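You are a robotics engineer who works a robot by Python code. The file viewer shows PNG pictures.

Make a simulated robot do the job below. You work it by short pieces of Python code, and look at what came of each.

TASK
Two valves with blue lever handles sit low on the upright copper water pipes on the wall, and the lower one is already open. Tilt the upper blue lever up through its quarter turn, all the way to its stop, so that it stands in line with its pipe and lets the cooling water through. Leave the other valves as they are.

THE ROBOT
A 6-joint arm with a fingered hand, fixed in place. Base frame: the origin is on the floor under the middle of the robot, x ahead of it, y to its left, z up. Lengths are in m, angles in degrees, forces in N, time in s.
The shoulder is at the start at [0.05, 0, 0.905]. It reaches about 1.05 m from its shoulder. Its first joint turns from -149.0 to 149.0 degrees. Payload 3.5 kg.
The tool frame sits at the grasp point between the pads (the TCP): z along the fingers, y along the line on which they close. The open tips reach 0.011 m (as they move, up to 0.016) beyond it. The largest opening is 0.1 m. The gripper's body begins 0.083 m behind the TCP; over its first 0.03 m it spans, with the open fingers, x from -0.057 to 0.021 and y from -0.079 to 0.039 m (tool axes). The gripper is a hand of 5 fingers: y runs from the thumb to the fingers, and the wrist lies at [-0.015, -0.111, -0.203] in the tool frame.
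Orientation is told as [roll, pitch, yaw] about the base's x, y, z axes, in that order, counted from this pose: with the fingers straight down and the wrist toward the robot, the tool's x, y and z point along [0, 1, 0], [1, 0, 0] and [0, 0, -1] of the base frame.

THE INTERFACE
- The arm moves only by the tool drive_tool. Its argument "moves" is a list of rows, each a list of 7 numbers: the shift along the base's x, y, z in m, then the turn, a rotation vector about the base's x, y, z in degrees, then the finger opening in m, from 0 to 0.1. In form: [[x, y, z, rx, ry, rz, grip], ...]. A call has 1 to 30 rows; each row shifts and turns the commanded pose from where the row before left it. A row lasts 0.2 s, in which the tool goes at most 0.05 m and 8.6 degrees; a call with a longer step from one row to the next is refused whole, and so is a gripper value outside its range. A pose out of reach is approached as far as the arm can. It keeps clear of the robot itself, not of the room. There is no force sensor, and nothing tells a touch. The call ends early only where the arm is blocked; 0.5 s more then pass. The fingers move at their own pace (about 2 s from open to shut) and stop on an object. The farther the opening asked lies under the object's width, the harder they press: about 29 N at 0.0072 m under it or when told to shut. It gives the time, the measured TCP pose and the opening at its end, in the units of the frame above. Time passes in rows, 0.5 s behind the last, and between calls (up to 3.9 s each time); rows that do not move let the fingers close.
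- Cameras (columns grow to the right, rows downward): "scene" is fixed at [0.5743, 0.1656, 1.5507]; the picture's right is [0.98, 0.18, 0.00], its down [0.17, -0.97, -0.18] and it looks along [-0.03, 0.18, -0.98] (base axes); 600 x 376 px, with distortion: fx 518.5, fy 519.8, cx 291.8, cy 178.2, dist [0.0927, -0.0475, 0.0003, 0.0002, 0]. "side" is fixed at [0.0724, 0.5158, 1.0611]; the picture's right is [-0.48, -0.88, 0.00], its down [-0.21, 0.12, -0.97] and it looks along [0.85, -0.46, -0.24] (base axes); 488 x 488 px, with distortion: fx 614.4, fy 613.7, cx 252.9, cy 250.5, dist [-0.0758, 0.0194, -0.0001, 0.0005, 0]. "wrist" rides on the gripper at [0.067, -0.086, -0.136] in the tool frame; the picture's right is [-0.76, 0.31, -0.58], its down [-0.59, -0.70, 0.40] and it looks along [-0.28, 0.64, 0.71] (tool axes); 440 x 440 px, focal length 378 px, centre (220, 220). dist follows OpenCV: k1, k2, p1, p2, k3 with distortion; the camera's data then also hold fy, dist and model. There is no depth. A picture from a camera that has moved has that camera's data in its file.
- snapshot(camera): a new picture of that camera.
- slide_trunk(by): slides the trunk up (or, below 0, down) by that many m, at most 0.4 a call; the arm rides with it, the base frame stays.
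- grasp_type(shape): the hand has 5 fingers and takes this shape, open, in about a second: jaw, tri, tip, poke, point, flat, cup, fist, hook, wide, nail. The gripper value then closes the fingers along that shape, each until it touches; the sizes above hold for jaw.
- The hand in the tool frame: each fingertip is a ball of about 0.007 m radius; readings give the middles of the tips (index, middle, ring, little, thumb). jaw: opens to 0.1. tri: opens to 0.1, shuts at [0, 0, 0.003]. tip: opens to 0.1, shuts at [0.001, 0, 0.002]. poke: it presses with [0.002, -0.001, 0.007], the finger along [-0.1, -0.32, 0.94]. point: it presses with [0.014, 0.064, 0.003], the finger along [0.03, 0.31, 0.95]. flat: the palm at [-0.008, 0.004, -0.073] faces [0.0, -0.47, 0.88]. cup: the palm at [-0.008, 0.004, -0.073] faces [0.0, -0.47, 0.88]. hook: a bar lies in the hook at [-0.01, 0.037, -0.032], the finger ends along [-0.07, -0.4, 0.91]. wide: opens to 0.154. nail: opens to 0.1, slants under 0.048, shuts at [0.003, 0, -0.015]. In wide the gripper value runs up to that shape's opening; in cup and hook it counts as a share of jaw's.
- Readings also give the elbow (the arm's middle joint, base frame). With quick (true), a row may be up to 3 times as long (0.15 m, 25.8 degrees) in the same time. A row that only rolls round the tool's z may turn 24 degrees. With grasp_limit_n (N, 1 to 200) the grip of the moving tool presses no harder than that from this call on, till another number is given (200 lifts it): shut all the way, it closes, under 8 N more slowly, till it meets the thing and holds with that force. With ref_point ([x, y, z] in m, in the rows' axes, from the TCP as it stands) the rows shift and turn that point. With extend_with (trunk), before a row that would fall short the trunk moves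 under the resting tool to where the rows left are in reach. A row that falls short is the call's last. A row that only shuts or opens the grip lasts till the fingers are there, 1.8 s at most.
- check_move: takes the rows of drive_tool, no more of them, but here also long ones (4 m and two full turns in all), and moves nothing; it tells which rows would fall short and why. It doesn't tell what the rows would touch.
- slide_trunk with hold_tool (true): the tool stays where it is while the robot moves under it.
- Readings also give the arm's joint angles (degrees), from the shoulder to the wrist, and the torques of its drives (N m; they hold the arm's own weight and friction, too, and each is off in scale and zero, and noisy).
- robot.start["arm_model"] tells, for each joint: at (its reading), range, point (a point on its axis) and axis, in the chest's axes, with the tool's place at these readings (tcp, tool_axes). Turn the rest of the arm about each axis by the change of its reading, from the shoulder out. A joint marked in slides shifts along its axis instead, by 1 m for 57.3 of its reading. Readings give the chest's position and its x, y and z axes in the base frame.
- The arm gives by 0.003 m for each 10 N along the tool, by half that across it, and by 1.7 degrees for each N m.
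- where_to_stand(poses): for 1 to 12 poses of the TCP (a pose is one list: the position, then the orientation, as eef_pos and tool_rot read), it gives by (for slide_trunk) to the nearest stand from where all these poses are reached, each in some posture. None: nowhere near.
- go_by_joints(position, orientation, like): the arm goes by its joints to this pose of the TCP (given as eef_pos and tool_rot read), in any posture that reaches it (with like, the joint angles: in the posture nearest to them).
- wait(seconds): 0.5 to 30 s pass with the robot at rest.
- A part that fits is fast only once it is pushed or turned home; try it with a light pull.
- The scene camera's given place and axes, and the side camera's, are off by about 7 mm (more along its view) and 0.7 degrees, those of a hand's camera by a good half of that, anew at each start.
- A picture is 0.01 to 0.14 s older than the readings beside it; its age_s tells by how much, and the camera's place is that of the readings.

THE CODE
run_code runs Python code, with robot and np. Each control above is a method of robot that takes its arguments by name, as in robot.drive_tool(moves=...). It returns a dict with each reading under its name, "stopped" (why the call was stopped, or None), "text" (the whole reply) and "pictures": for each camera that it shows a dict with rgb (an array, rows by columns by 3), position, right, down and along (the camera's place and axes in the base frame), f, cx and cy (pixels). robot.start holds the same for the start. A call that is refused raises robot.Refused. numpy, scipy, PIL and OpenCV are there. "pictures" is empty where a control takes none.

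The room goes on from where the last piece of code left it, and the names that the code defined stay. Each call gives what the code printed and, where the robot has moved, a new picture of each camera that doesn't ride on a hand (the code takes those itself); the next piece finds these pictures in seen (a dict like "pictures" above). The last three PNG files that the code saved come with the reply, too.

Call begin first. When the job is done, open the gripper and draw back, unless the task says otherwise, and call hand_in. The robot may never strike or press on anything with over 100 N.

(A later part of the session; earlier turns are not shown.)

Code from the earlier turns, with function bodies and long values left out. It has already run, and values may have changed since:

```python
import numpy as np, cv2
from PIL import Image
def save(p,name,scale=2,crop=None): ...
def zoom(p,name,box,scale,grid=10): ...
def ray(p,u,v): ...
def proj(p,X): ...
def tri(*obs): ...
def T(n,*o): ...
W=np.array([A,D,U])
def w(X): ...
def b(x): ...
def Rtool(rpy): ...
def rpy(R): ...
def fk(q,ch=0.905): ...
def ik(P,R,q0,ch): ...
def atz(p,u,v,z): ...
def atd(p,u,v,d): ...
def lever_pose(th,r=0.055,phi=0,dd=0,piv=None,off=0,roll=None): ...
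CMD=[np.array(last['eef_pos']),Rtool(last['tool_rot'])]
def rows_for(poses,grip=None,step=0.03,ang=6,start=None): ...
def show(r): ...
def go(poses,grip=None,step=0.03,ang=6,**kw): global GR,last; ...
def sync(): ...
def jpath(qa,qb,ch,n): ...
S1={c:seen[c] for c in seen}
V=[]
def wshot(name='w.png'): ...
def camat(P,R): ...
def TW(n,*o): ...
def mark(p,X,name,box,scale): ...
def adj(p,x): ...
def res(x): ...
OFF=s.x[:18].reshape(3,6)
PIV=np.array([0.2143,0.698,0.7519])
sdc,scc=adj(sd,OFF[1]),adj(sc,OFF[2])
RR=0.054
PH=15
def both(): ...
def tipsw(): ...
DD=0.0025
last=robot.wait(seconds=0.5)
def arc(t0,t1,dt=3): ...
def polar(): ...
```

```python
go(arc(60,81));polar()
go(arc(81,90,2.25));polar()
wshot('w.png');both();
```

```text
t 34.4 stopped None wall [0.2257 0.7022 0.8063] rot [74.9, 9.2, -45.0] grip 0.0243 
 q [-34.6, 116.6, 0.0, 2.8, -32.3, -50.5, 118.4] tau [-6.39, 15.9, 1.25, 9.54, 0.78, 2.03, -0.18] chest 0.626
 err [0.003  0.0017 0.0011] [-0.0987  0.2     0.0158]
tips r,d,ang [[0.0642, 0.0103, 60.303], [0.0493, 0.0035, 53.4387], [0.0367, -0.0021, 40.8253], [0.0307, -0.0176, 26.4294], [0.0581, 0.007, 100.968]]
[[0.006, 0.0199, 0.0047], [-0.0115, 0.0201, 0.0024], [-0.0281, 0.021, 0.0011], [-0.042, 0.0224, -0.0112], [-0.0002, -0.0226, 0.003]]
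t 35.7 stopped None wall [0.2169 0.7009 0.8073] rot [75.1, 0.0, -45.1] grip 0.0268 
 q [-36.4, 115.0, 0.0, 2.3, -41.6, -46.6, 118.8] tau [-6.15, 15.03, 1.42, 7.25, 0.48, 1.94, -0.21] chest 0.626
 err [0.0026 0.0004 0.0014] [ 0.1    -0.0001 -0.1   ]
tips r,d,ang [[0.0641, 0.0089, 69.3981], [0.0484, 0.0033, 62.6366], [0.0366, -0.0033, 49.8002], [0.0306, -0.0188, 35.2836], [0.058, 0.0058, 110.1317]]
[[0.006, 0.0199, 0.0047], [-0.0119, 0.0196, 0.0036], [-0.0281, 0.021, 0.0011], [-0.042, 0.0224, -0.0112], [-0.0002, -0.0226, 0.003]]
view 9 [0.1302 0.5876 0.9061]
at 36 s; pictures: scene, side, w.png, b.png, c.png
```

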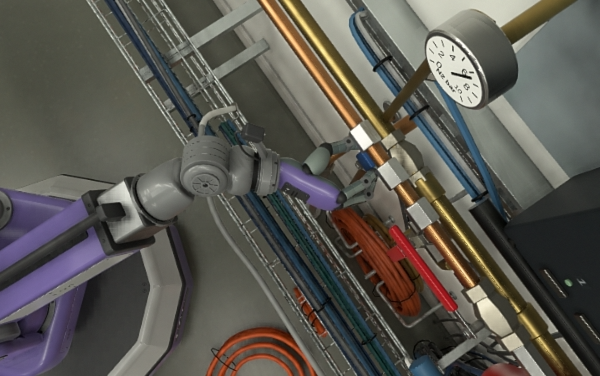

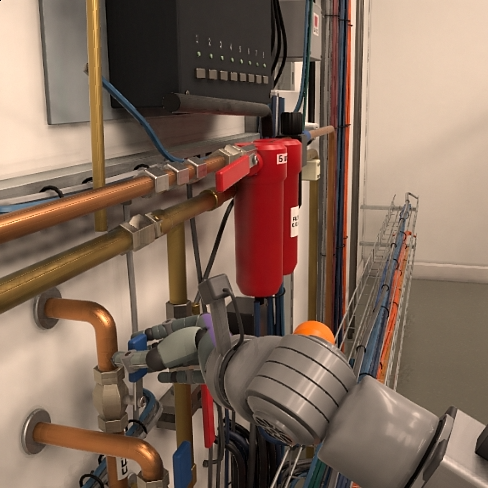

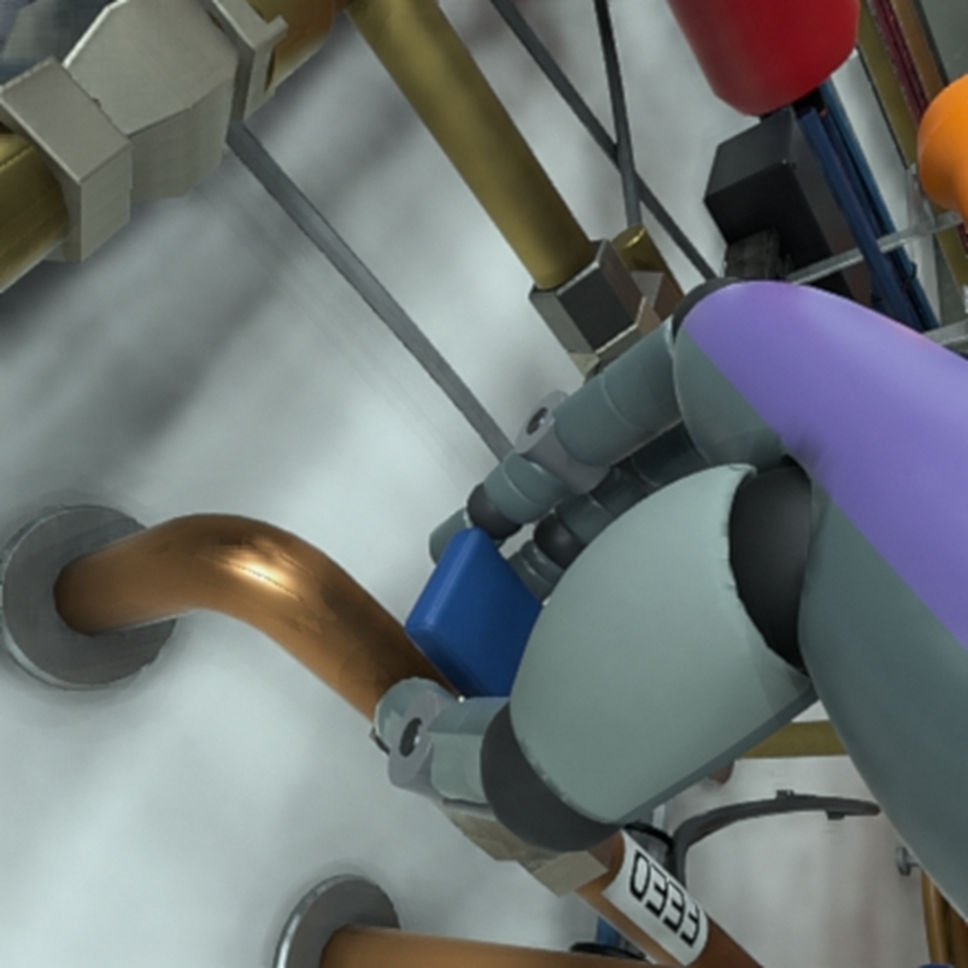

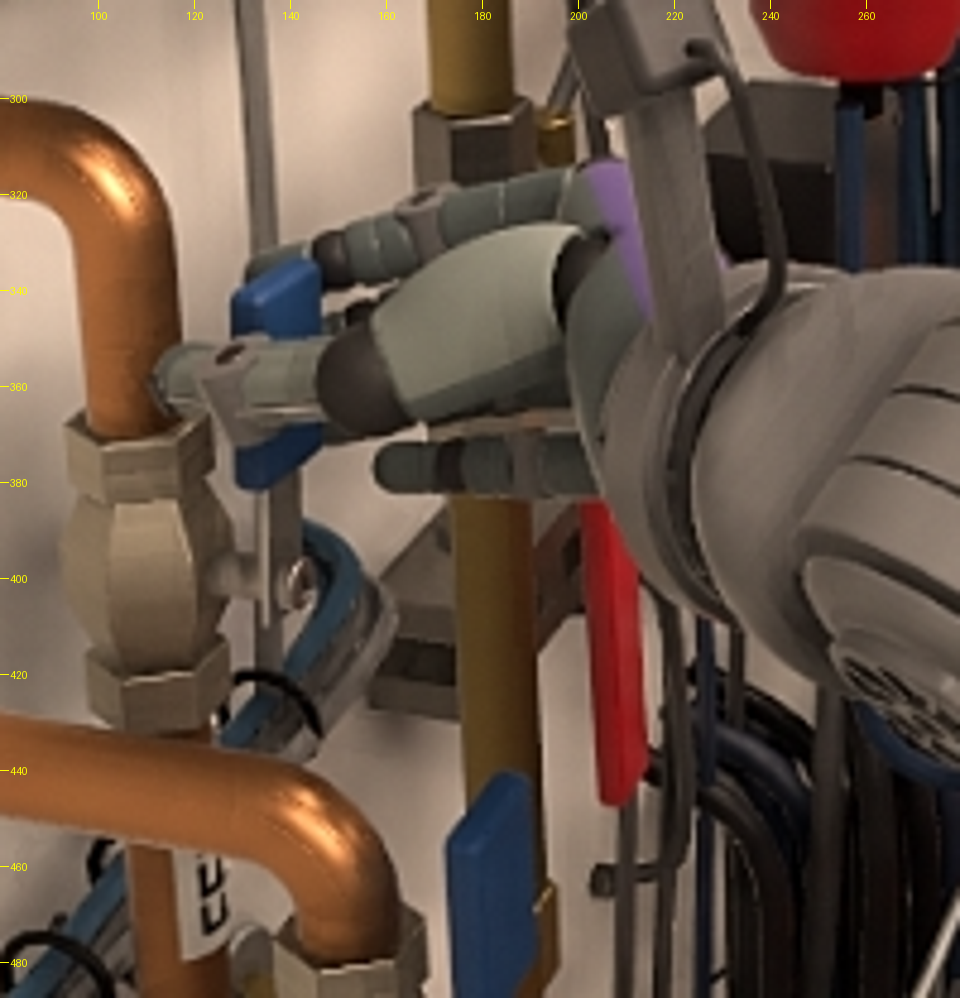

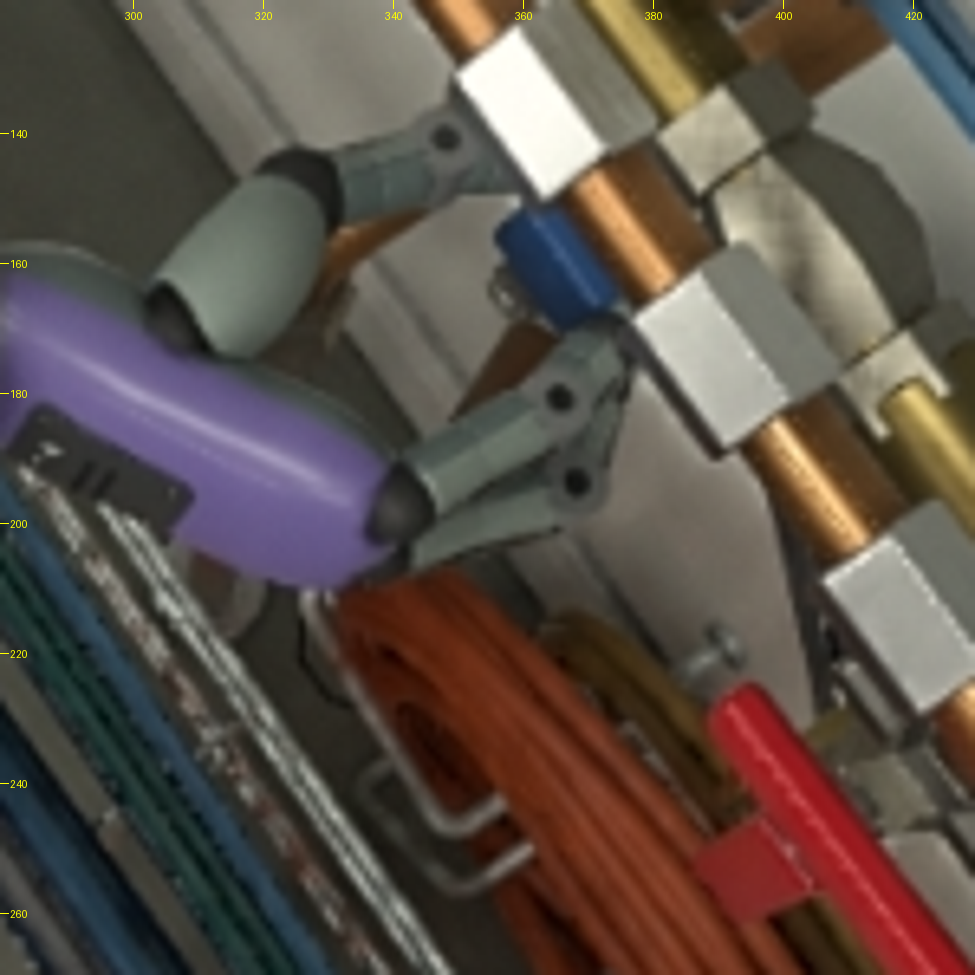

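```python
def blue(p,box):
    im=p['rgb'][box[1]:box[3],box[0]:box[2]].astype(float)
    m=np.clip(((im[...,2]-im[...,0])/(im.sum(-1)+10)-0.1)/0.15,0,1)
    ys,xs=np.mgrid[box[1]:box[3],box[0]:box[2]]
    return np.round([(m*xs).sum()/m.sum(),(m*ys).sum()/m.sum(),m.sum()],2)
def meas():
    a=robot.snapshot(camera='side')['pictures']['side'];c=robot.snapshot(camera='scene')['pictures']['scene'];e=robot.snapshot(camera='wrist')['pictures']['wrist']
    print('  side top',blue(a,(120,325,155,350)),'scene',blue(c,(350,145,380,175)),'wrist',blue(e,(175,230,255,325)))
meas()
TH=90
for t in (92,94,96):
    go(arc(TH,t,1));TH=t;polar();meas()
    if last['joint torques'][0]<-12 or last['stopped']: break
wshot('w.png');both();
```

```text
side top [138.66 342.64 195.59] scene [365.29 160.72 167.25] wrist [ 215.53  279.61 3076.17]
t 36.4 stopped None wall [0.2154 0.7022 0.8072] rot [75.1, -1.7, -45.1] grip 0.0267 
 q [-36.7, 114.6, 0.0, 2.2, -43.1, -45.9, 118.8] tau [-6.4, 13.54, 1.22, 7.53, 0.58, 1.61, -0.3] chest 0.6256
 err [0.003  0.0017 0.0013] [ 0.1002  0.2999 -0.0968]
tips r,d,ang [[0.064, 0.0102, 70.9779], [0.0483, 0.0045, 64.1622], [0.0365, -0.002, 51.241], [0.0306, -0.0175, 36.6549], [0.0578, 0.007, 111.8066]]
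[[0.006, 0.0199, 0.0047], [-0.0119, 0.0196, 0.0036], [-0.0281, 0.021, 0.0011], [-0.042, 0.0224, -0.0112], [-0.0002, -0.0226, 0.003]]
  side top [137.88 343.08 202.73] scene [364.88 160.25 162.13] wrist [ 215.13  279.25 3147.12]
t 37.3 stopped None wall [0.2128 0.7029 0.8073] rot [74.9, -4.0, -45.1] grip 0.0266 
 q [-37.1, 114.3, 0.0, 2.1, -45.4, -45.2, 118.8] tau [-6.71, 13.12, 0.74, 6.35, 0.78, 1.52, -0.37] chest 0.6256
 err [0.0022 0.0024 0.0015] [-0.0998  0.0001 -0.107 ]
tips r,d,ang [[0.0639, 0.011, 73.637], [0.0482, 0.0053, 66.941], [0.0364, -0.0014, 54.1596], [0.0304, -0.0169, 39.6916], [0.058, 0.0078, 114.4262]]
[[0.006, 0.0199, 0.0047], [-0.0119, 0.0196, 0.0036], [-0.0281, 0.021, 0.0011], [-0.042, 0.0224, -0.0112], [-0.0002, -0.0226, 0.003]]
  side top [136.79 343.38 194.87] scene [364.04 159.32 152.87] wrist [ 215.09  279.05 3158.74]
t 38.3 stopped None wall [0.2112 0.7017 0.8072] rot [75.0, -5.9, -45.2] grip 0.0259 
 q [-37.5, 113.8, 0.0, 1.9, -47.6, -44.4, 119.3] tau [-8.1, 14.23, 1.42, 6.34, 0.8, 1.84, -0.31] chest 0.6255
 err [0.0026 0.0012 0.0016] [ 0.0002  0.1    -0.2   ]
tips r,d,ang [[0.0645, 0.0084, 74.5839], [0.0501, 0.0048, 68.0596], [0.0365, -0.0026, 55.682], [0.0306, -0.0181, 41.2075], [0.0579, 0.0066, 116.0797]]
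[[0.0058, 0.0208, 0.0034], [-0.0103, 0.0208, 0.004], [-0.0281, 0.021, 0.0011], [-0.042, 0.0224, -0.0112], [-0.0002, -0.0226, 0.003]]
  side top [136.22 343.45 182.77] scene [363.26 158.29 138.02] wrist [ 214.8   278.62 3207.92]
view 10 [0.116  0.5873 0.8959]
at 38 s; pictures: scene, side, w.png, b.png, c.png
```

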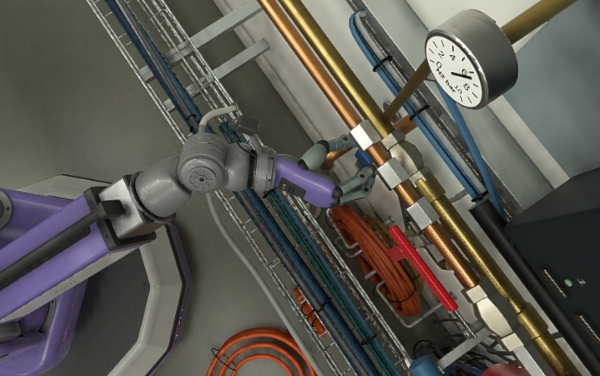

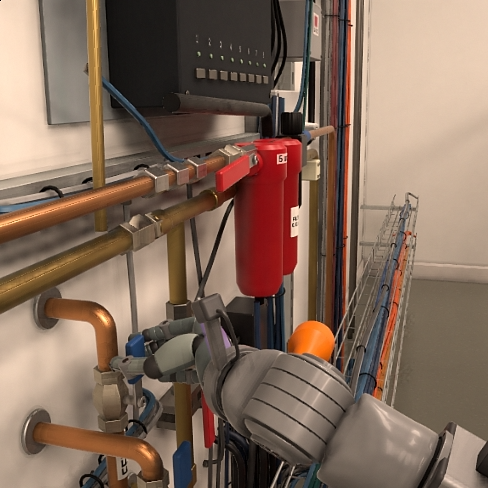

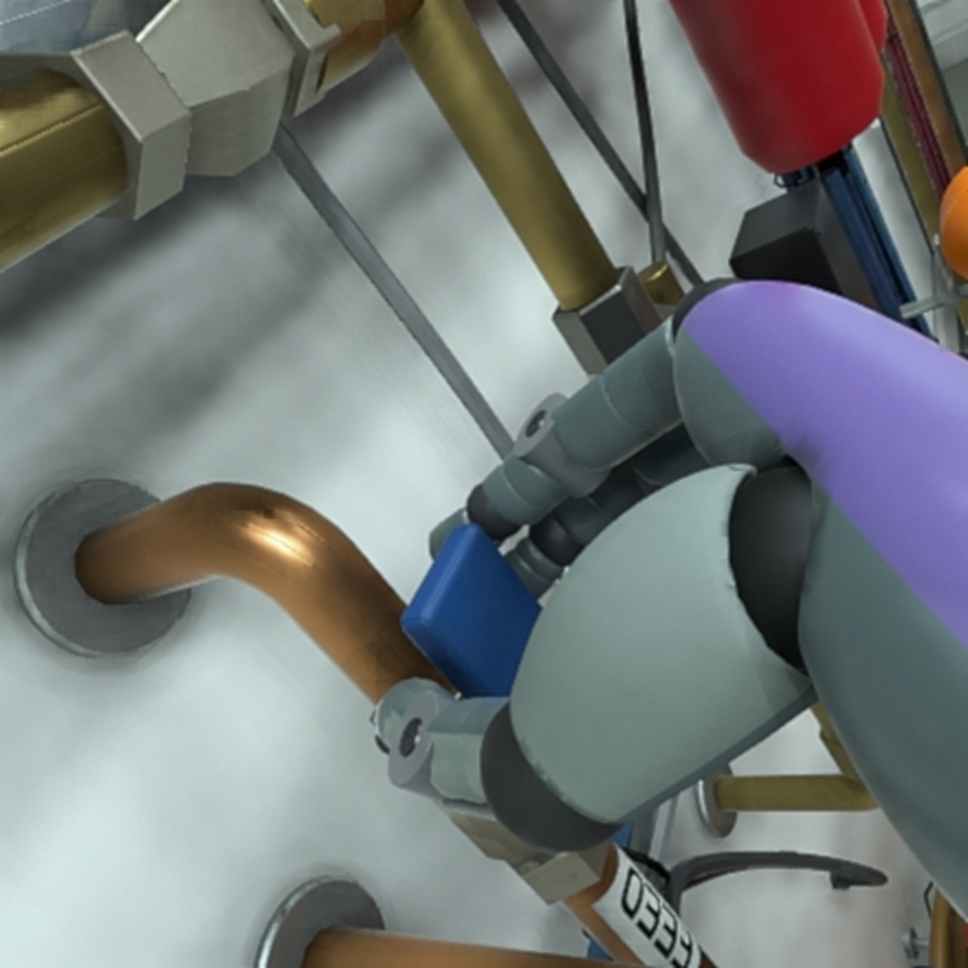

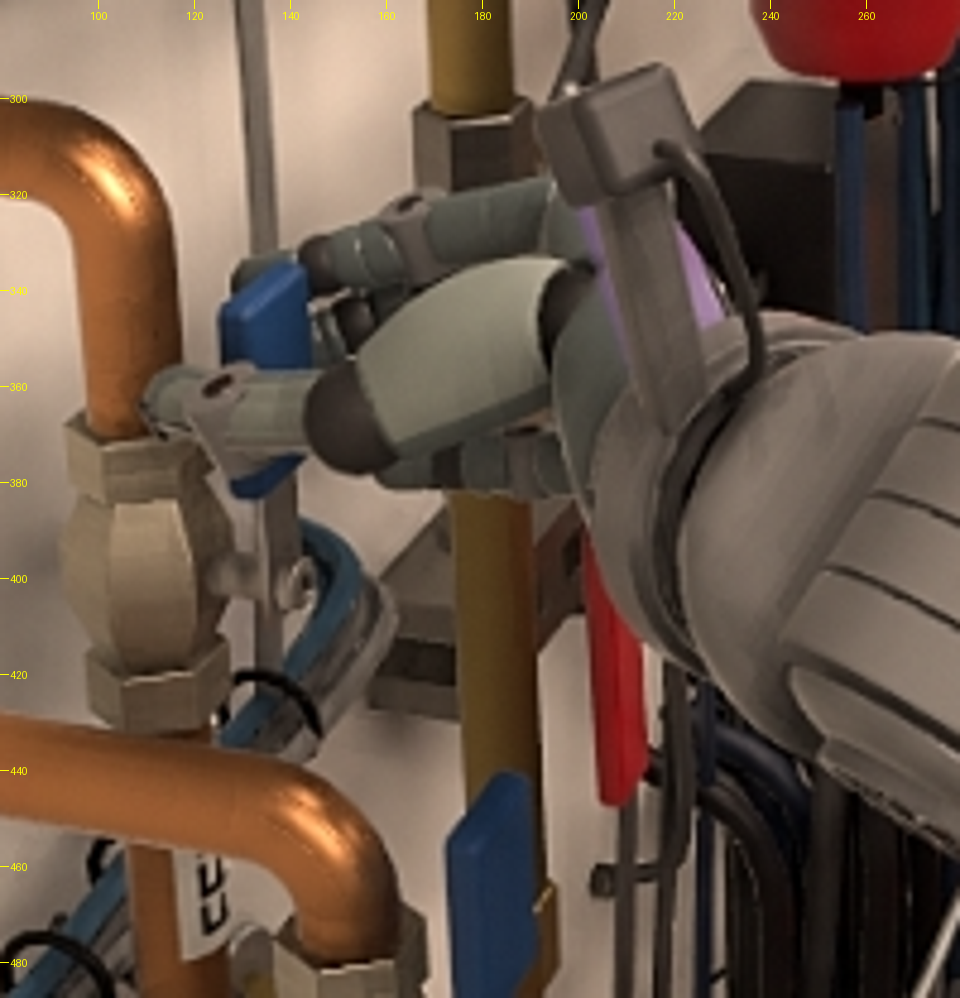

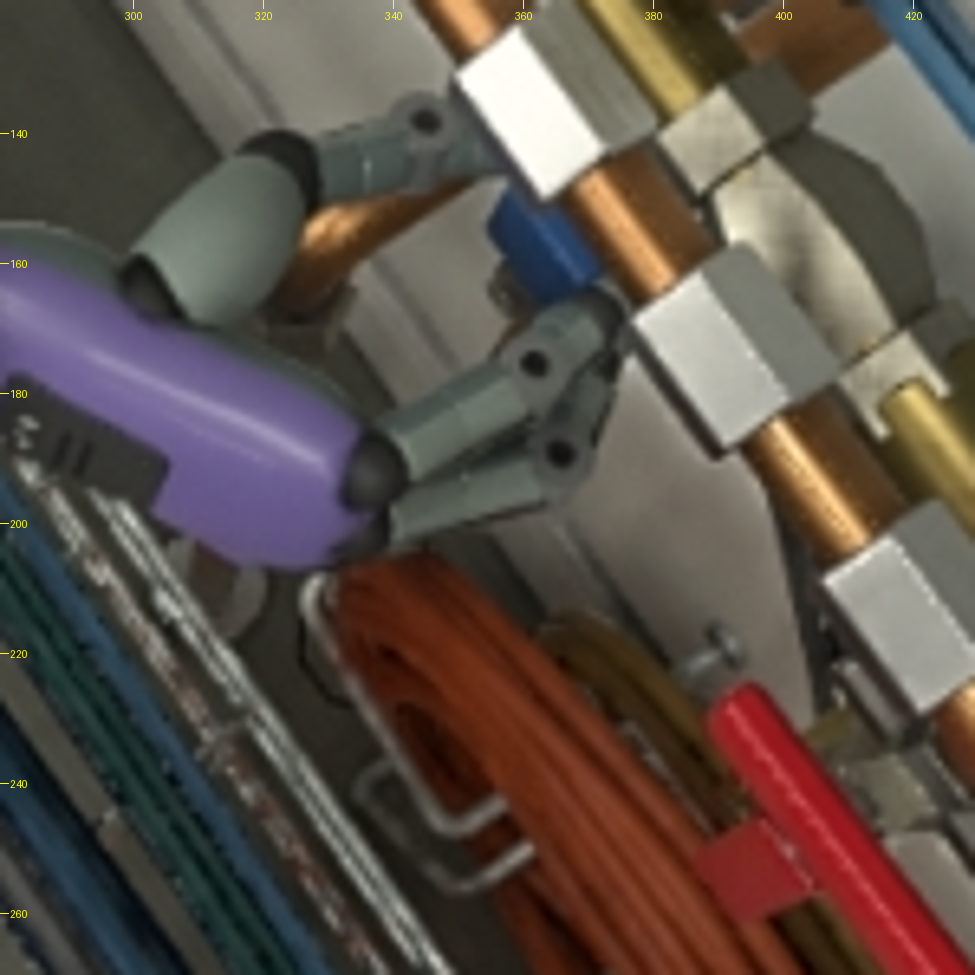

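```python
def leverpts(th):
    t=np.radians(th);er=np.array([np.cos(t),0,np.sin(t)]);et=np.array([-np.sin(t),0,np.cos(t)])
    return np.array([b(PIV+r*er+s*et+[0,-0.0033,0]) for r in (0.0274,0.068) for s in (-0.0127,0.0127)])
for th in (85,90,95): print(th,proj(sdc,leverpts(th)).round(1).tolist(),proj(scc,leverpts(th)).round(1).tolist())
for t in (98,100):
    go(arc(TH,t,1));TH=t;polar();meas()
    if last['joint torques'][0]<-12 or last['stopped']: break
wshot('w.png');a,c=both();
mark(adj(a,OFF[1]),leverpts(90),'b.png',(90,315,190,425),9)
```

```text
85 [[145.1, 372.0], [134.0, 380.4], [144.5, 335.4], [133.3, 342.5]] [[364.9, 169.9], [355.3, 156.1], [370.3, 166.5], [360.1, 152.0]]
90 [[144.0, 371.9], [133.0, 382.4], [141.9, 336.3], [130.6, 345.6]] [[364.1, 168.5], [354.3, 154.9], [368.0, 163.0], [357.6, 148.8]]
95 [[142.9, 372.0], [132.0, 384.5], [139.3, 337.6], [128.0, 349.1]] [[363.3, 167.1], [353.3, 153.9], [365.6, 159.5], [355.1, 145.7]]
t 39.0 stopped None wall [0.2105 0.7011 0.806 ] rot [75.0, -7.7, -45.0] grip 0.0258 
 q [-37.6, 113.4, 0.0, 1.8, -49.2, -43.3, 119.1] tau [-10.36, 14.24, 1.43, 7.27, 0.94, 2.65, -0.26] chest 0.6255
 err [0.0037 0.0006 0.0006] [ 0.   0.3 -0. ]
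tips r,d,ang [[0.0637, 0.0079, 75.2707], [0.0493, 0.0037, 68.171], [0.0362, -0.0031, 55.1667], [0.0307, -0.0186, 40.1333], [0.0565, 0.0059, 117.477]]
[[0.0058, 0.0208, 0.0034], [-0.0107, 0.0208, 0.0035], [-0.0281, 0.021, 0.0011], [-0.042, 0.0224, -0.0112], [-0.0002, -0.0226, 0.003]]
  side top [136.14 343.51 181.68] scene [363.12 158.13 134.02] wrist [ 215.67  277.47 3207.41]
t 39.9 stopped None wall [0.2109 0.7023 0.8062] rot [75.1, -9.7, -45.4] grip 0.027 
 q [-38.1, 113.0, 0.0, 1.7, -51.9, -42.7, 120.0] tau [-13.66, 15.63, 0.93, 6.12, 1.15, 3.22, -0.26] chest 0.6254
 err [0.0059 0.0018 0.0011] [ 0.0996  0.2997 -0.3829]
tips r,d,ang [[0.0646, 0.0094, 74.2068], [0.0491, 0.0049, 66.51], [0.0378, -0.002, 54.6553], [0.0325, -0.0175, 40.0831], [0.0551, 0.008, 115.5057]]
[[0.0054, 0.022, 0.004], [-0.0124, 0.0211, 0.0041], [-0.0281, 0.021, 0.0011], [-0.042, 0.0224, -0.0112], [-0.0001, -0.0208, 0.0037]]
  side top [136.18 343.51 180.58] scene [363.06 157.99 131.59] wrist [ 216.81  276.06 3164.71]
view 11 [0.1071 0.5882 0.8895]
at 40 s; pictures: scene, side, w.png, c.png, b.png
```

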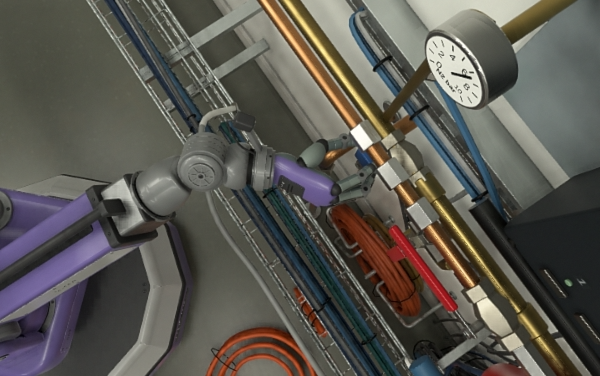

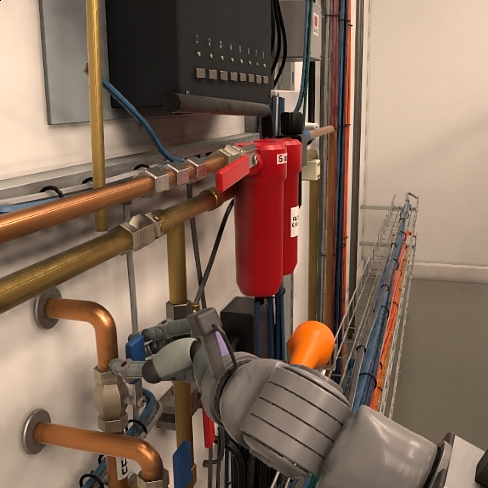

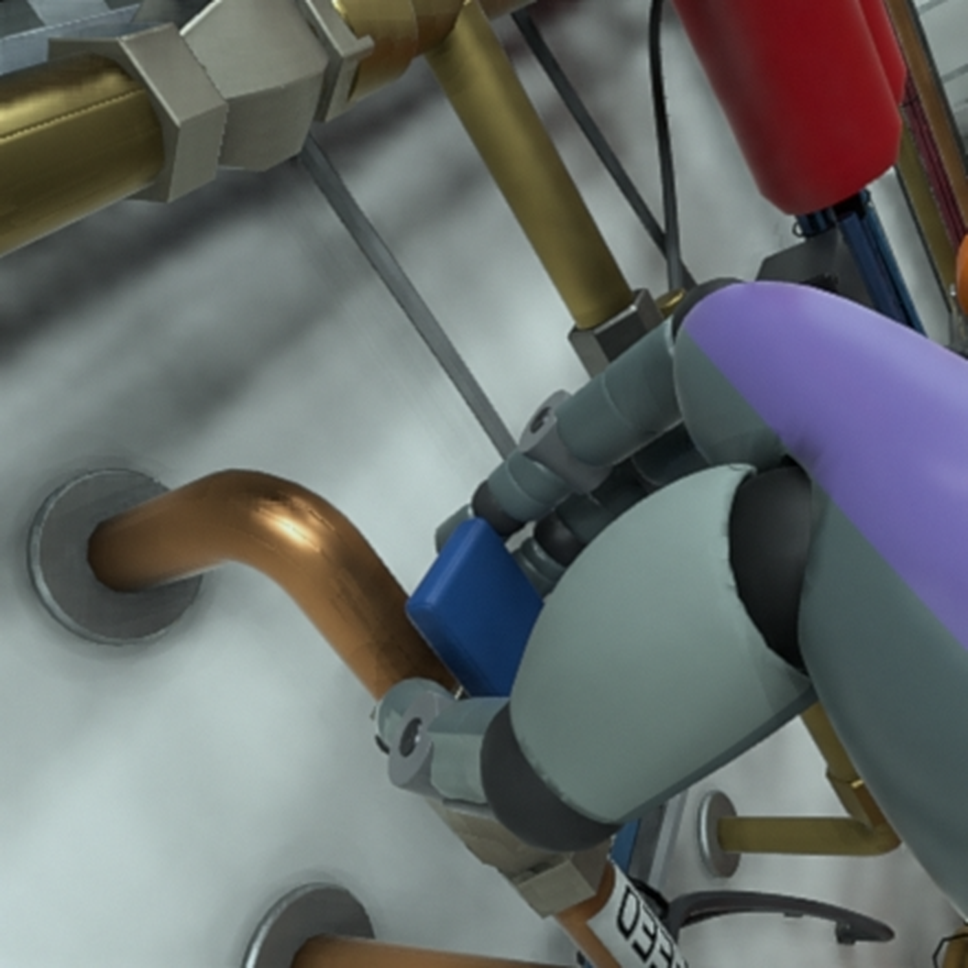

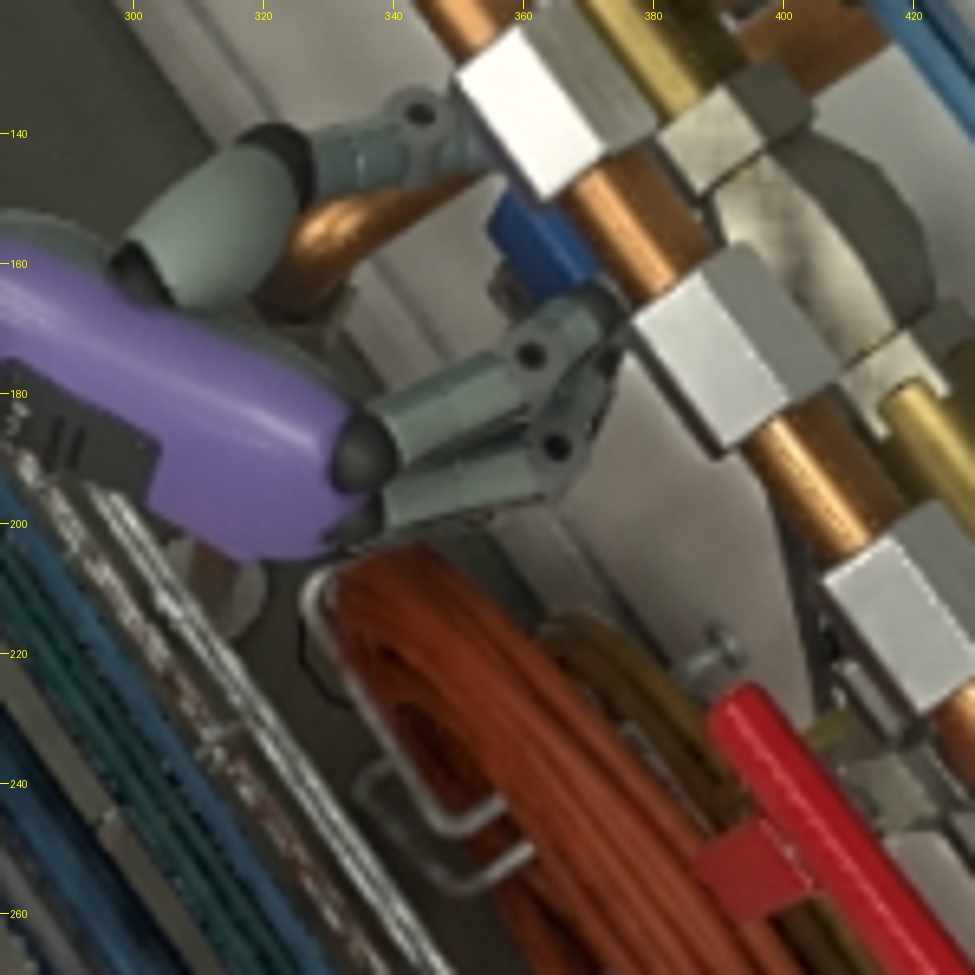

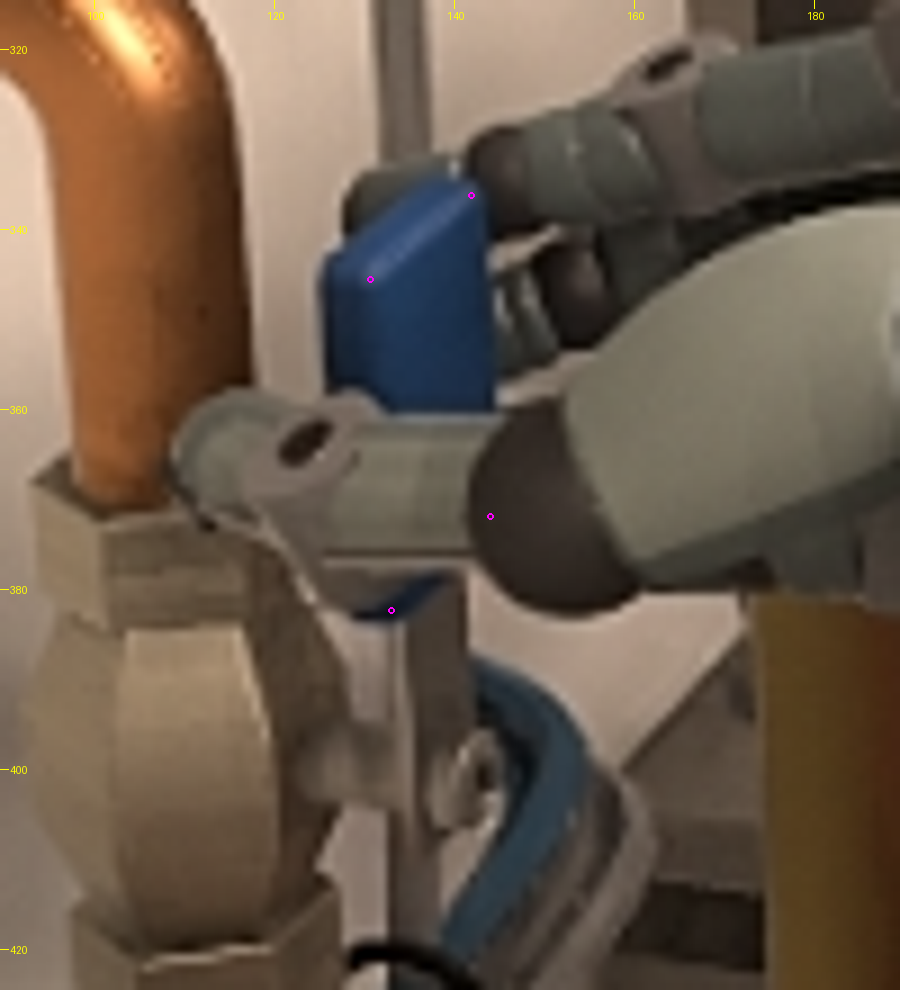

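```python
go([tuple(CMD)]*2,grip=0.06)
go(arc(100,92,2));polar();meas()
P,R=lever_pose(92,RR+0.008,PH,dd=-0.033)
print(robot.check_move(moves=rows_for([(P,R)],step=0.007)[0])['text'])
print(ik(P,R,last['joint angles'],last['chest position'][2]))
go([(P,R)],step=0.007);print(tipsw());meas()
wshot('w.png');both();
```

```text
t 42.2 stopped None wall [0.2046 0.7021 0.805 ] rot [75.2, -9.8, -45.3] grip 0.0581 
 q [-38.6, 112.8, 0.0, 1.7, -52.4, -43.0, 120.4] tau [0.17, 14.1, 1.19, 9.14, -0.48, 0.86, -0.16] chest 0.6254
 err [-0.0004  0.0016 -0.0001] [ 0.1975  0.1995 -0.2656]
t 43.5 stopped None wall [0.2123 0.7023 0.8055] rot [75.2, -1.9, -45.1] grip 0.0581 
 q [-37.1, 114.4, 0.0, 2.1, -44.0, -45.9, 119.6] tau [-0.36, 14.17, 1.48, 10.09, -0.54, 0.94, -0.17] chest 0.6254
 err [-0.0001  0.0018 -0.0004] [ 0.2     0.0998 -0.0932]
tips r,d,ang [[0.0685, 0.0097, 59.5508], [0.056, 0.0049, 51.2767], [0.046, -0.0026, 36.7427], [0.0408, -0.0203, 26.3582], [0.0654, 0.0072, 127.9082]]
[[0.0055, 0.0369, 0.0042], [-0.0106, 0.0367, 0.0035], [-0.0282, 0.038, 0.0004], [-0.0418, 0.0374, -0.0143], [0.0, -0.0382, 0.0029]]
  side top [136.4  343.49 179.04] scene [363.5  158.83 153.26] wrist [ 215.05  280.03 3417.6 ]
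every row is in reach
fingertips at the last pose, as now bent (base frame): [[0.651, 0.299, 0.82], [0.648, 0.296, 0.803], [0.644, 0.289, 0.788], [0.632, 0.276, 0.778], [0.596, 0.35, 0.812]]
(array([-36.5306, 116.9587,   0.    ,   0.5136, -41.4707, -47.5202,
       116.1114]), np.float64(1.2127542772467988e-18))
t 45.1 stopped None wall [0.2115 0.665  0.8138] rot [75.2, -2.1, -45.2] grip 0.0581 
 q [-36.4, 117.1, 0.0, 0.4, -41.6, -47.5, 116.4] tau [-0.65, 12.79, 1.47, 12.55, -0.41, 0.93, -0.24] chest 0.6254
 err [-0.0006  0.     -0.0001] [ 0.1997 -0.1003 -0.1928]
[[0.2482 0.6704 0.8194]
 [0.2486 0.6656 0.804 ]
 [0.2504 0.6581 0.7878]
 [0.2501 0.6404 0.7784]
 [0.1734 0.668  0.8117]]
  side top [136.08 343.63 169.8 ] scene [363.5  158.97 159.87] wrist [ 190.91  303.09 1528.16]
view 12 [0.1219 0.55   0.9107]
at 45 s; pictures: scene, side, w.png, b.png, c.png
```

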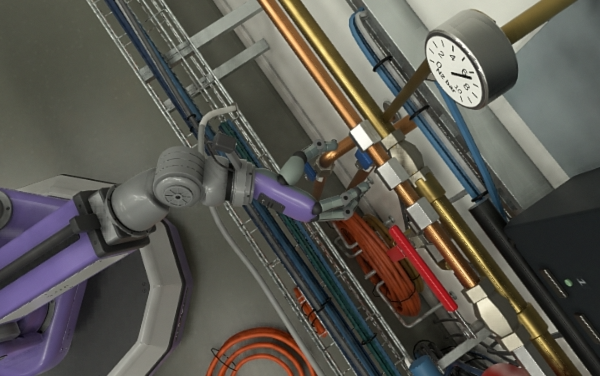

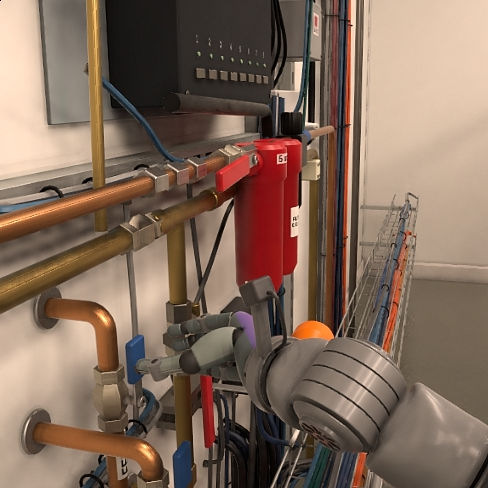

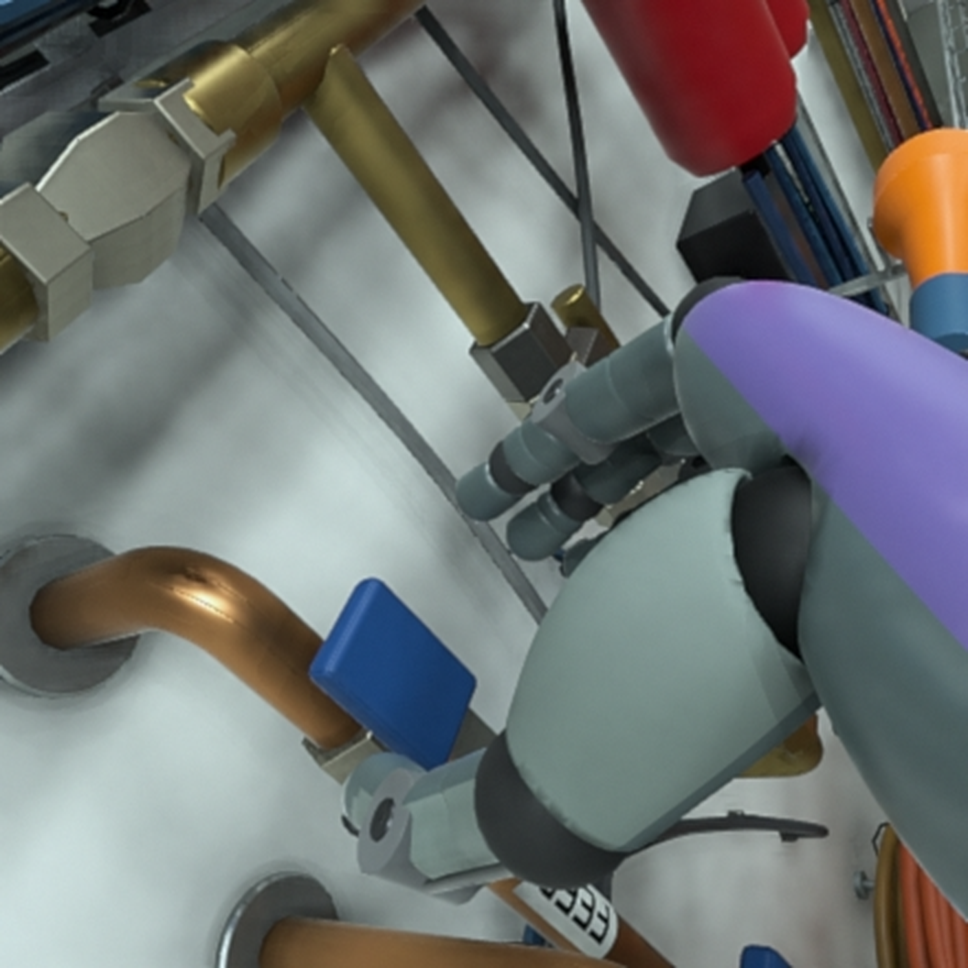

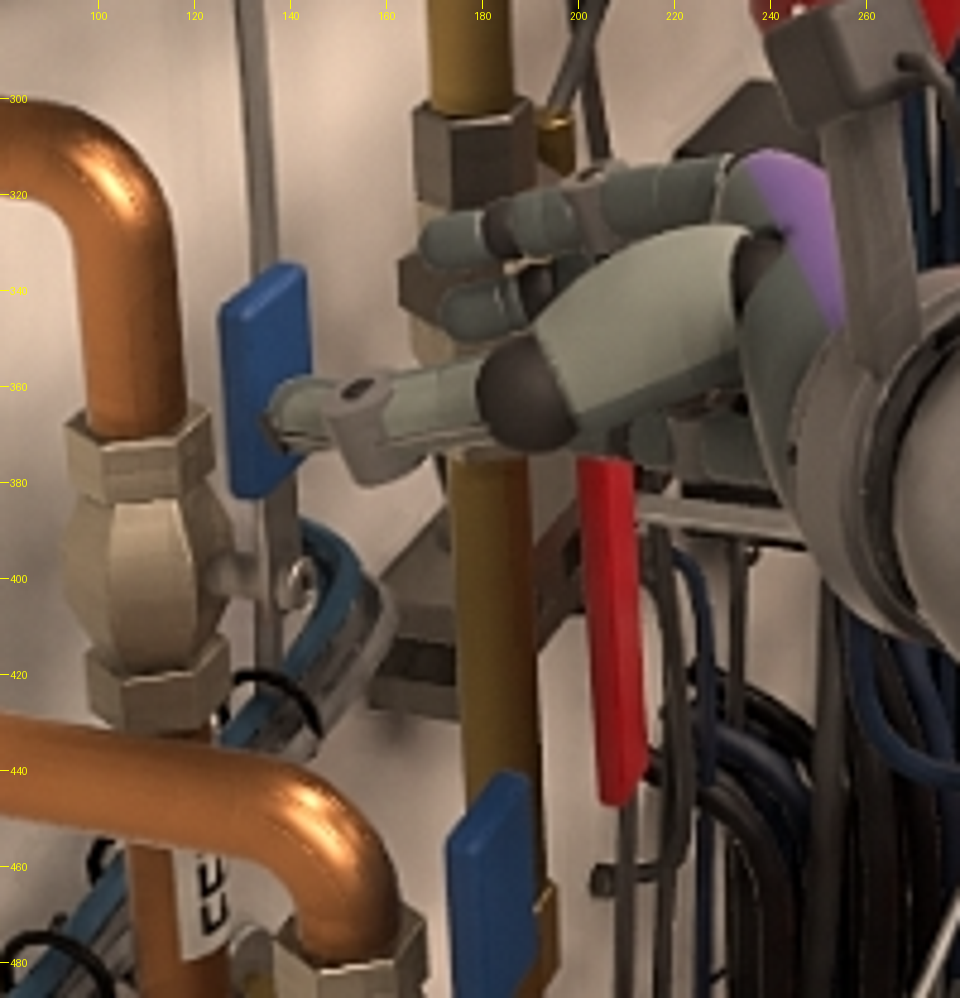

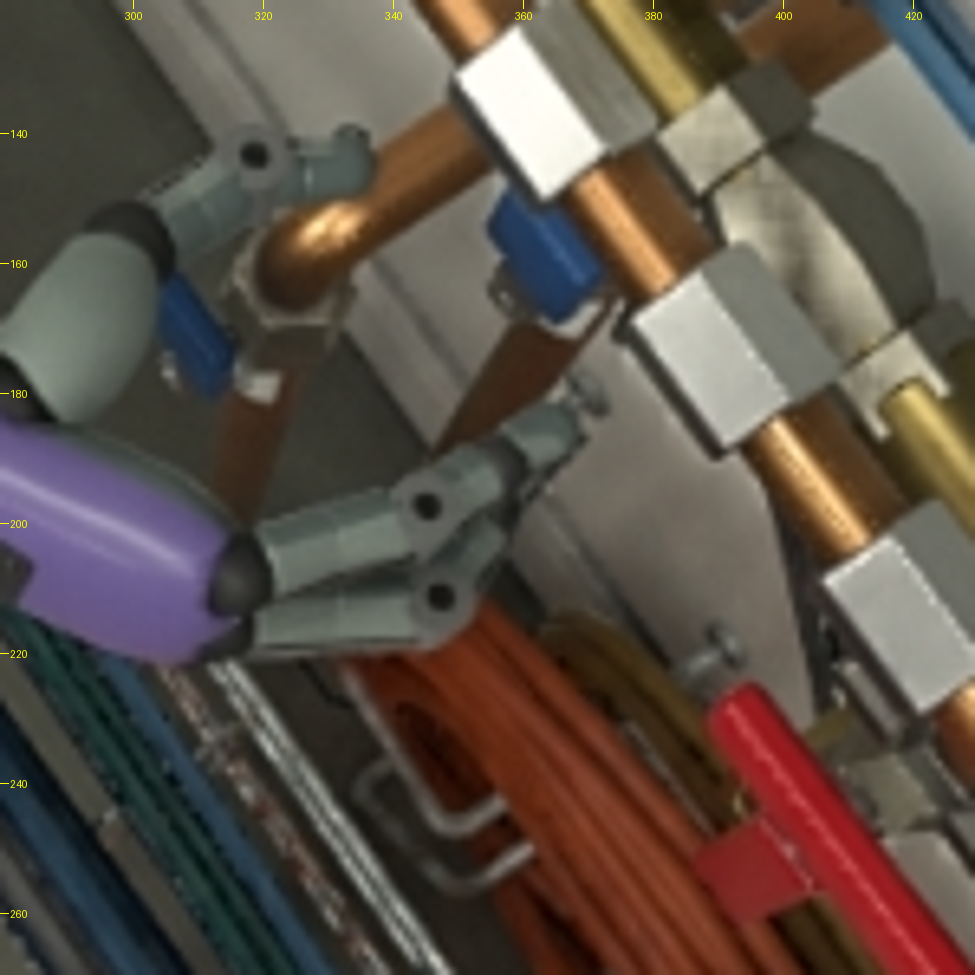

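```python
p0=w(CMD[0]);p1=np.array([0.22,0.575,0.845])
ps=[];q=np.array(last['joint angles']);ch=last['chest position'][2]
HP2=np.array([[0.006,0.046,0.011],[-0.058,0.046,-0.01],[0,-0.048,0.011],[-0.057,0.039,-0.083],[-0.057,-0.079,-0.083],[0.067,-0.086,-0.136]])
for s_ in np.linspace(0,1,19)[1:]:
    _,R=lever_pose(92+(10-92)*s_,phi=15);P=b(p0+(p1-p0)*s_);ps.append((P,R))
    q,c=ik(P,R,q,ch);X=(P+HP2@R.T)@W.T
    print(np.round(q,1),'dmax',X[:,1].max().round(3),'dist lower',np.linalg.norm(X-[0.171,0.632,0.734],axis=1).min().round(3),'cam',X[-1].round(3))
chk=robot.check_move(moves=rows_for(ps)[0])['text'];print(chk)
if chk.startswith('every row'):
    go(ps);last=robot.wait(seconds=0.6);wshot('w.png')
```

```text
[-36.  118.3   0.    0.6 -37.2 -50.1 116. ] dmax 0.672 dist lower 0.089 cam [0.131 0.546 0.919]
[-35.3 119.6   0.    0.6 -33.  -52.7 116.2] dmax 0.667 dist lower 0.085 cam [0.14  0.541 0.927]
[-34.6 120.8   0.    0.7 -29.  -55.3 116.6] dmax 0.662 dist lower 0.08 cam [0.149 0.536 0.934]
[-33.7 122.    0.    0.8 -25.1 -57.8 117.2] dmax 0.657 dist lower 0.076 cam [0.159 0.531 0.941]
[-32.7 123.1   0.    0.9 -21.2 -60.3 118. ] dmax 0.652 dist lower 0.073 cam [0.169 0.526 0.946]
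[-31.7 124.2   0.    1.  -17.4 -62.8 118.9] dmax 0.647 dist lower 0.07 cam [0.18  0.521 0.951]
[-30.5 125.2   0.    1.2 -13.6 -65.2 120. ] dmax 0.642 dist lower 0.067 cam [0.19  0.516 0.955]
[-29.3 126.    0.    1.3  -9.8 -67.6 121.2] dmax 0.637 dist lower 0.066 cam [0.201 0.511 0.959]
[-28.  126.9   0.    1.4  -6.  -69.8 122.6] dmax 0.632 dist lower 0.065 cam [0.212 0.506 0.961]
[-26.6 127.6   0.    1.5  -2.2 -72.  124. ] dmax 0.627 dist lower 0.065 cam [0.223 0.501 0.963]
[-25.2 128.2   0.    1.7   1.7 -74.2 125.6] dmax 0.622 dist lower 0.066 cam [0.234 0.496 0.964]
[-23.7 128.8   0.    1.8   5.5 -76.2 127.3] dmax 0.617 dist lower 0.068 cam [0.245 0.491 0.964]
[-22.2 129.2   0.    1.9   9.3 -78.2 129.1] dmax 0.612 dist lower 0.072 cam [0.255 0.486 0.963]
[-20.6 129.6   0.    2.   13.2 -80.  131. ] dmax 0.607 dist lower 0.076 cam [0.266 0.481 0.961]
[-19.  129.9   0.    2.1  17.1 -81.8 132.9] dmax 0.602 dist lower 0.081 cam [0.276 0.476 0.959]
[-17.5 130.1   0.    2.1  20.9 -83.5 135. ] dmax 0.597 dist lower 0.086 cam [0.285 0.471 0.956]
[-15.9 130.2   0.    2.2  24.8 -85.  137.2] dmax 0.592 dist lower 0.093 cam [0.295 0.466 0.952]
[-14.3 130.2   0.    2.3  28.7 -86.5 139.4] dmax 0.587 dist lower 0.099 cam [0.303 0.461 0.947]
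every row is in reach
fingertips at the last pose, as now bent (base frame): [[0.575, 0.249, 0.809], [0.561, 0.257, 0.806], [0.545, 0.263, 0.802], [0.525, 0.257, 0.8], [0.56, 0.26, 0.882]]
t 49.1 stopped None wall [0.2184 0.5756 0.8434] rot [74.2, 79.8, -46.1] grip 0.0581 
 q [-14.4, 130.3, 0.0, 2.2, 28.3, -86.4, 139.6] tau [-0.16, 11.9, 1.41, 16.77, 0.68, 0.72, -0.25] chest 0.6254
 err [-0.0016  0.0006 -0.0016] [-0.1422 -0.1986 -0.3124]
view 13 [0.3007 0.4625 0.9463]
at 50 s; pictures: scene, side, w.png
```

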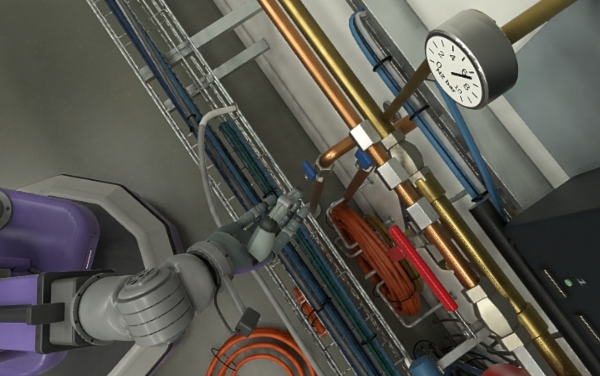

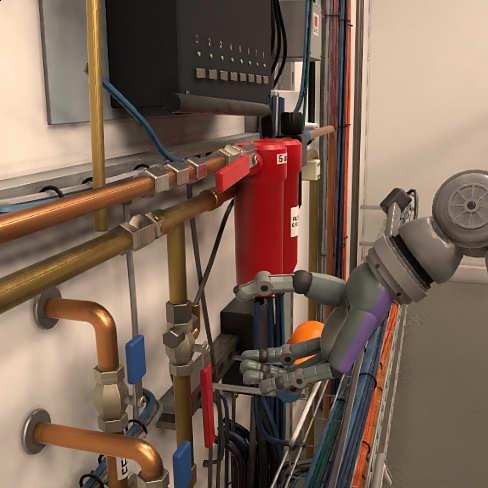

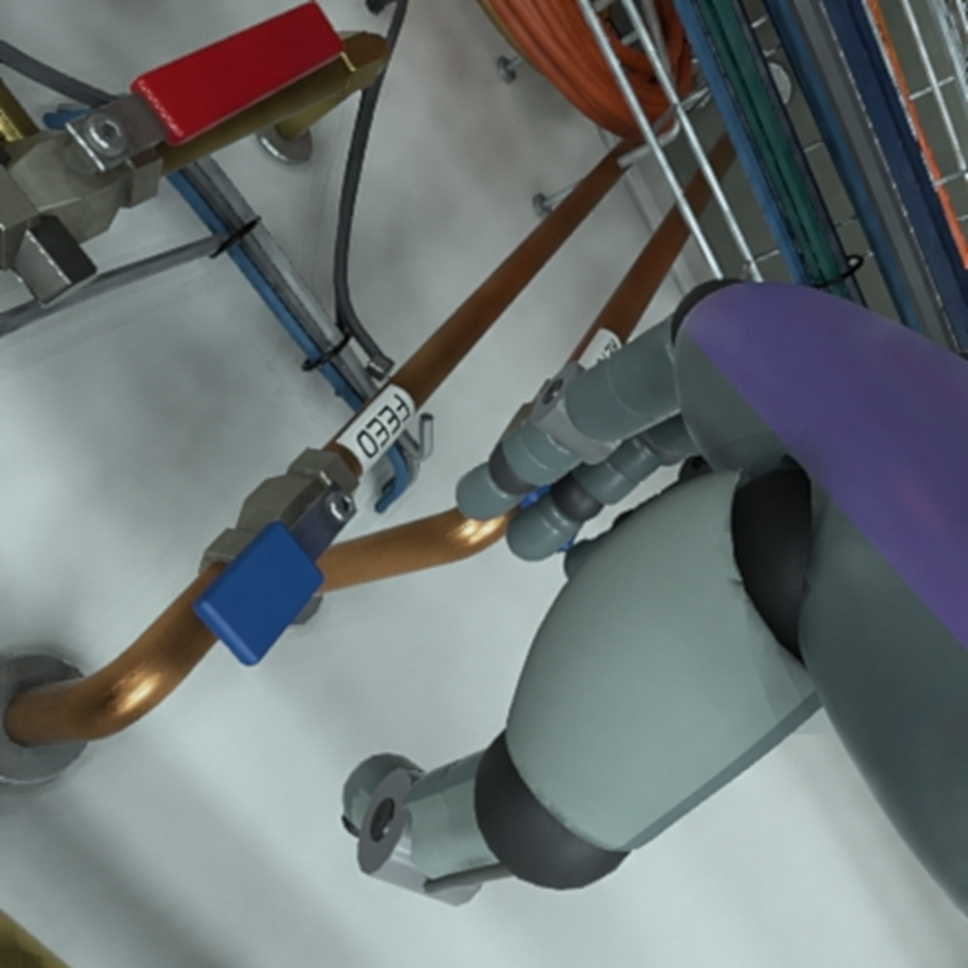

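```python
def angle(p):
    pc=adj(p,OFF[0]);im=p['rgb'].astype(float);m=((im[...,2]-im[...,0])/(im.sum(-1)+10)>0.22).astype(np.uint8)
    n,lab,st,cen=cv2.connectedComponentsWithStats(m)
    k=1+np.argmax(st[1:,4]*(np.linalg.norm(cen[1:]-proj(pc,b(PIV))[0],axis=1)<80))
    ys,xs=np.nonzero(lab==k);X=np.array([atd(pc,u,v,0.698) for u,v in zip(xs,ys)]);c=X.mean(0)-PIV
    return c,np.degrees(np.arctan2(c[2],c[0]))
print('before',angle(V[2]),'after',angle(V[-1]))
_,R=lever_pose(0,phi=5)
ps=[(b((0.40,0.52,0.85)),R)]
chk=robot.check_move(moves=rows_for(ps,grip=0.1)[0])['text'];print(chk)
if chk.startswith('every row'): go(ps,grip=0.1,step=0.025)
last=robot.wait(seconds=3)
meas()
a,c=both()
Image.fromarray(np.hstack([S1['side']['rgb'],a['rgb']])).resize((1562,781),Image.LANCZOS).save('b.png')
Image.fromarray(np.vstack([S1['scene']['rgb'],c['rgb']])).resize((900,1128),Image.LANCZOS).save('c.png')
```

```text
before (array([0.0479, 0.    , 0.    ]), np.float64(0.012737638490043468)) after (array([-0.0008,  0.    ,  0.0492]), np.float64(90.92017084478535))
every row is in reach
fingertips at the last pose, as now bent (base frame): [[0.659, 0.086, 0.812], [0.646, 0.097, 0.812], [0.631, 0.106, 0.811], [0.61, 0.103, 0.811], [0.654, 0.089, 0.887]]
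t 51.9 stopped None wall [0.4001 0.5203 0.8485] rot [-6.4, 89.8, -136.5] grip 0.0998 
 q [7.6, 125.9, 0.0, 5.2, 42.3, -90.5, 136.9] tau [-0.63, 13.52, 1.62, 14.58, 0.87, 0.73, -0.17] chest 0.6254
 err [ 0.0001  0.0003 -0.0015] [-0.1999  0.0051 -0.1   ]
  side top [136.03 343.6  174.22] scene [363.43 159.12 165.12] wrist [217.1  264.14 185.12]
at 55 s; pictures: scene, side, b.png, c.png
```

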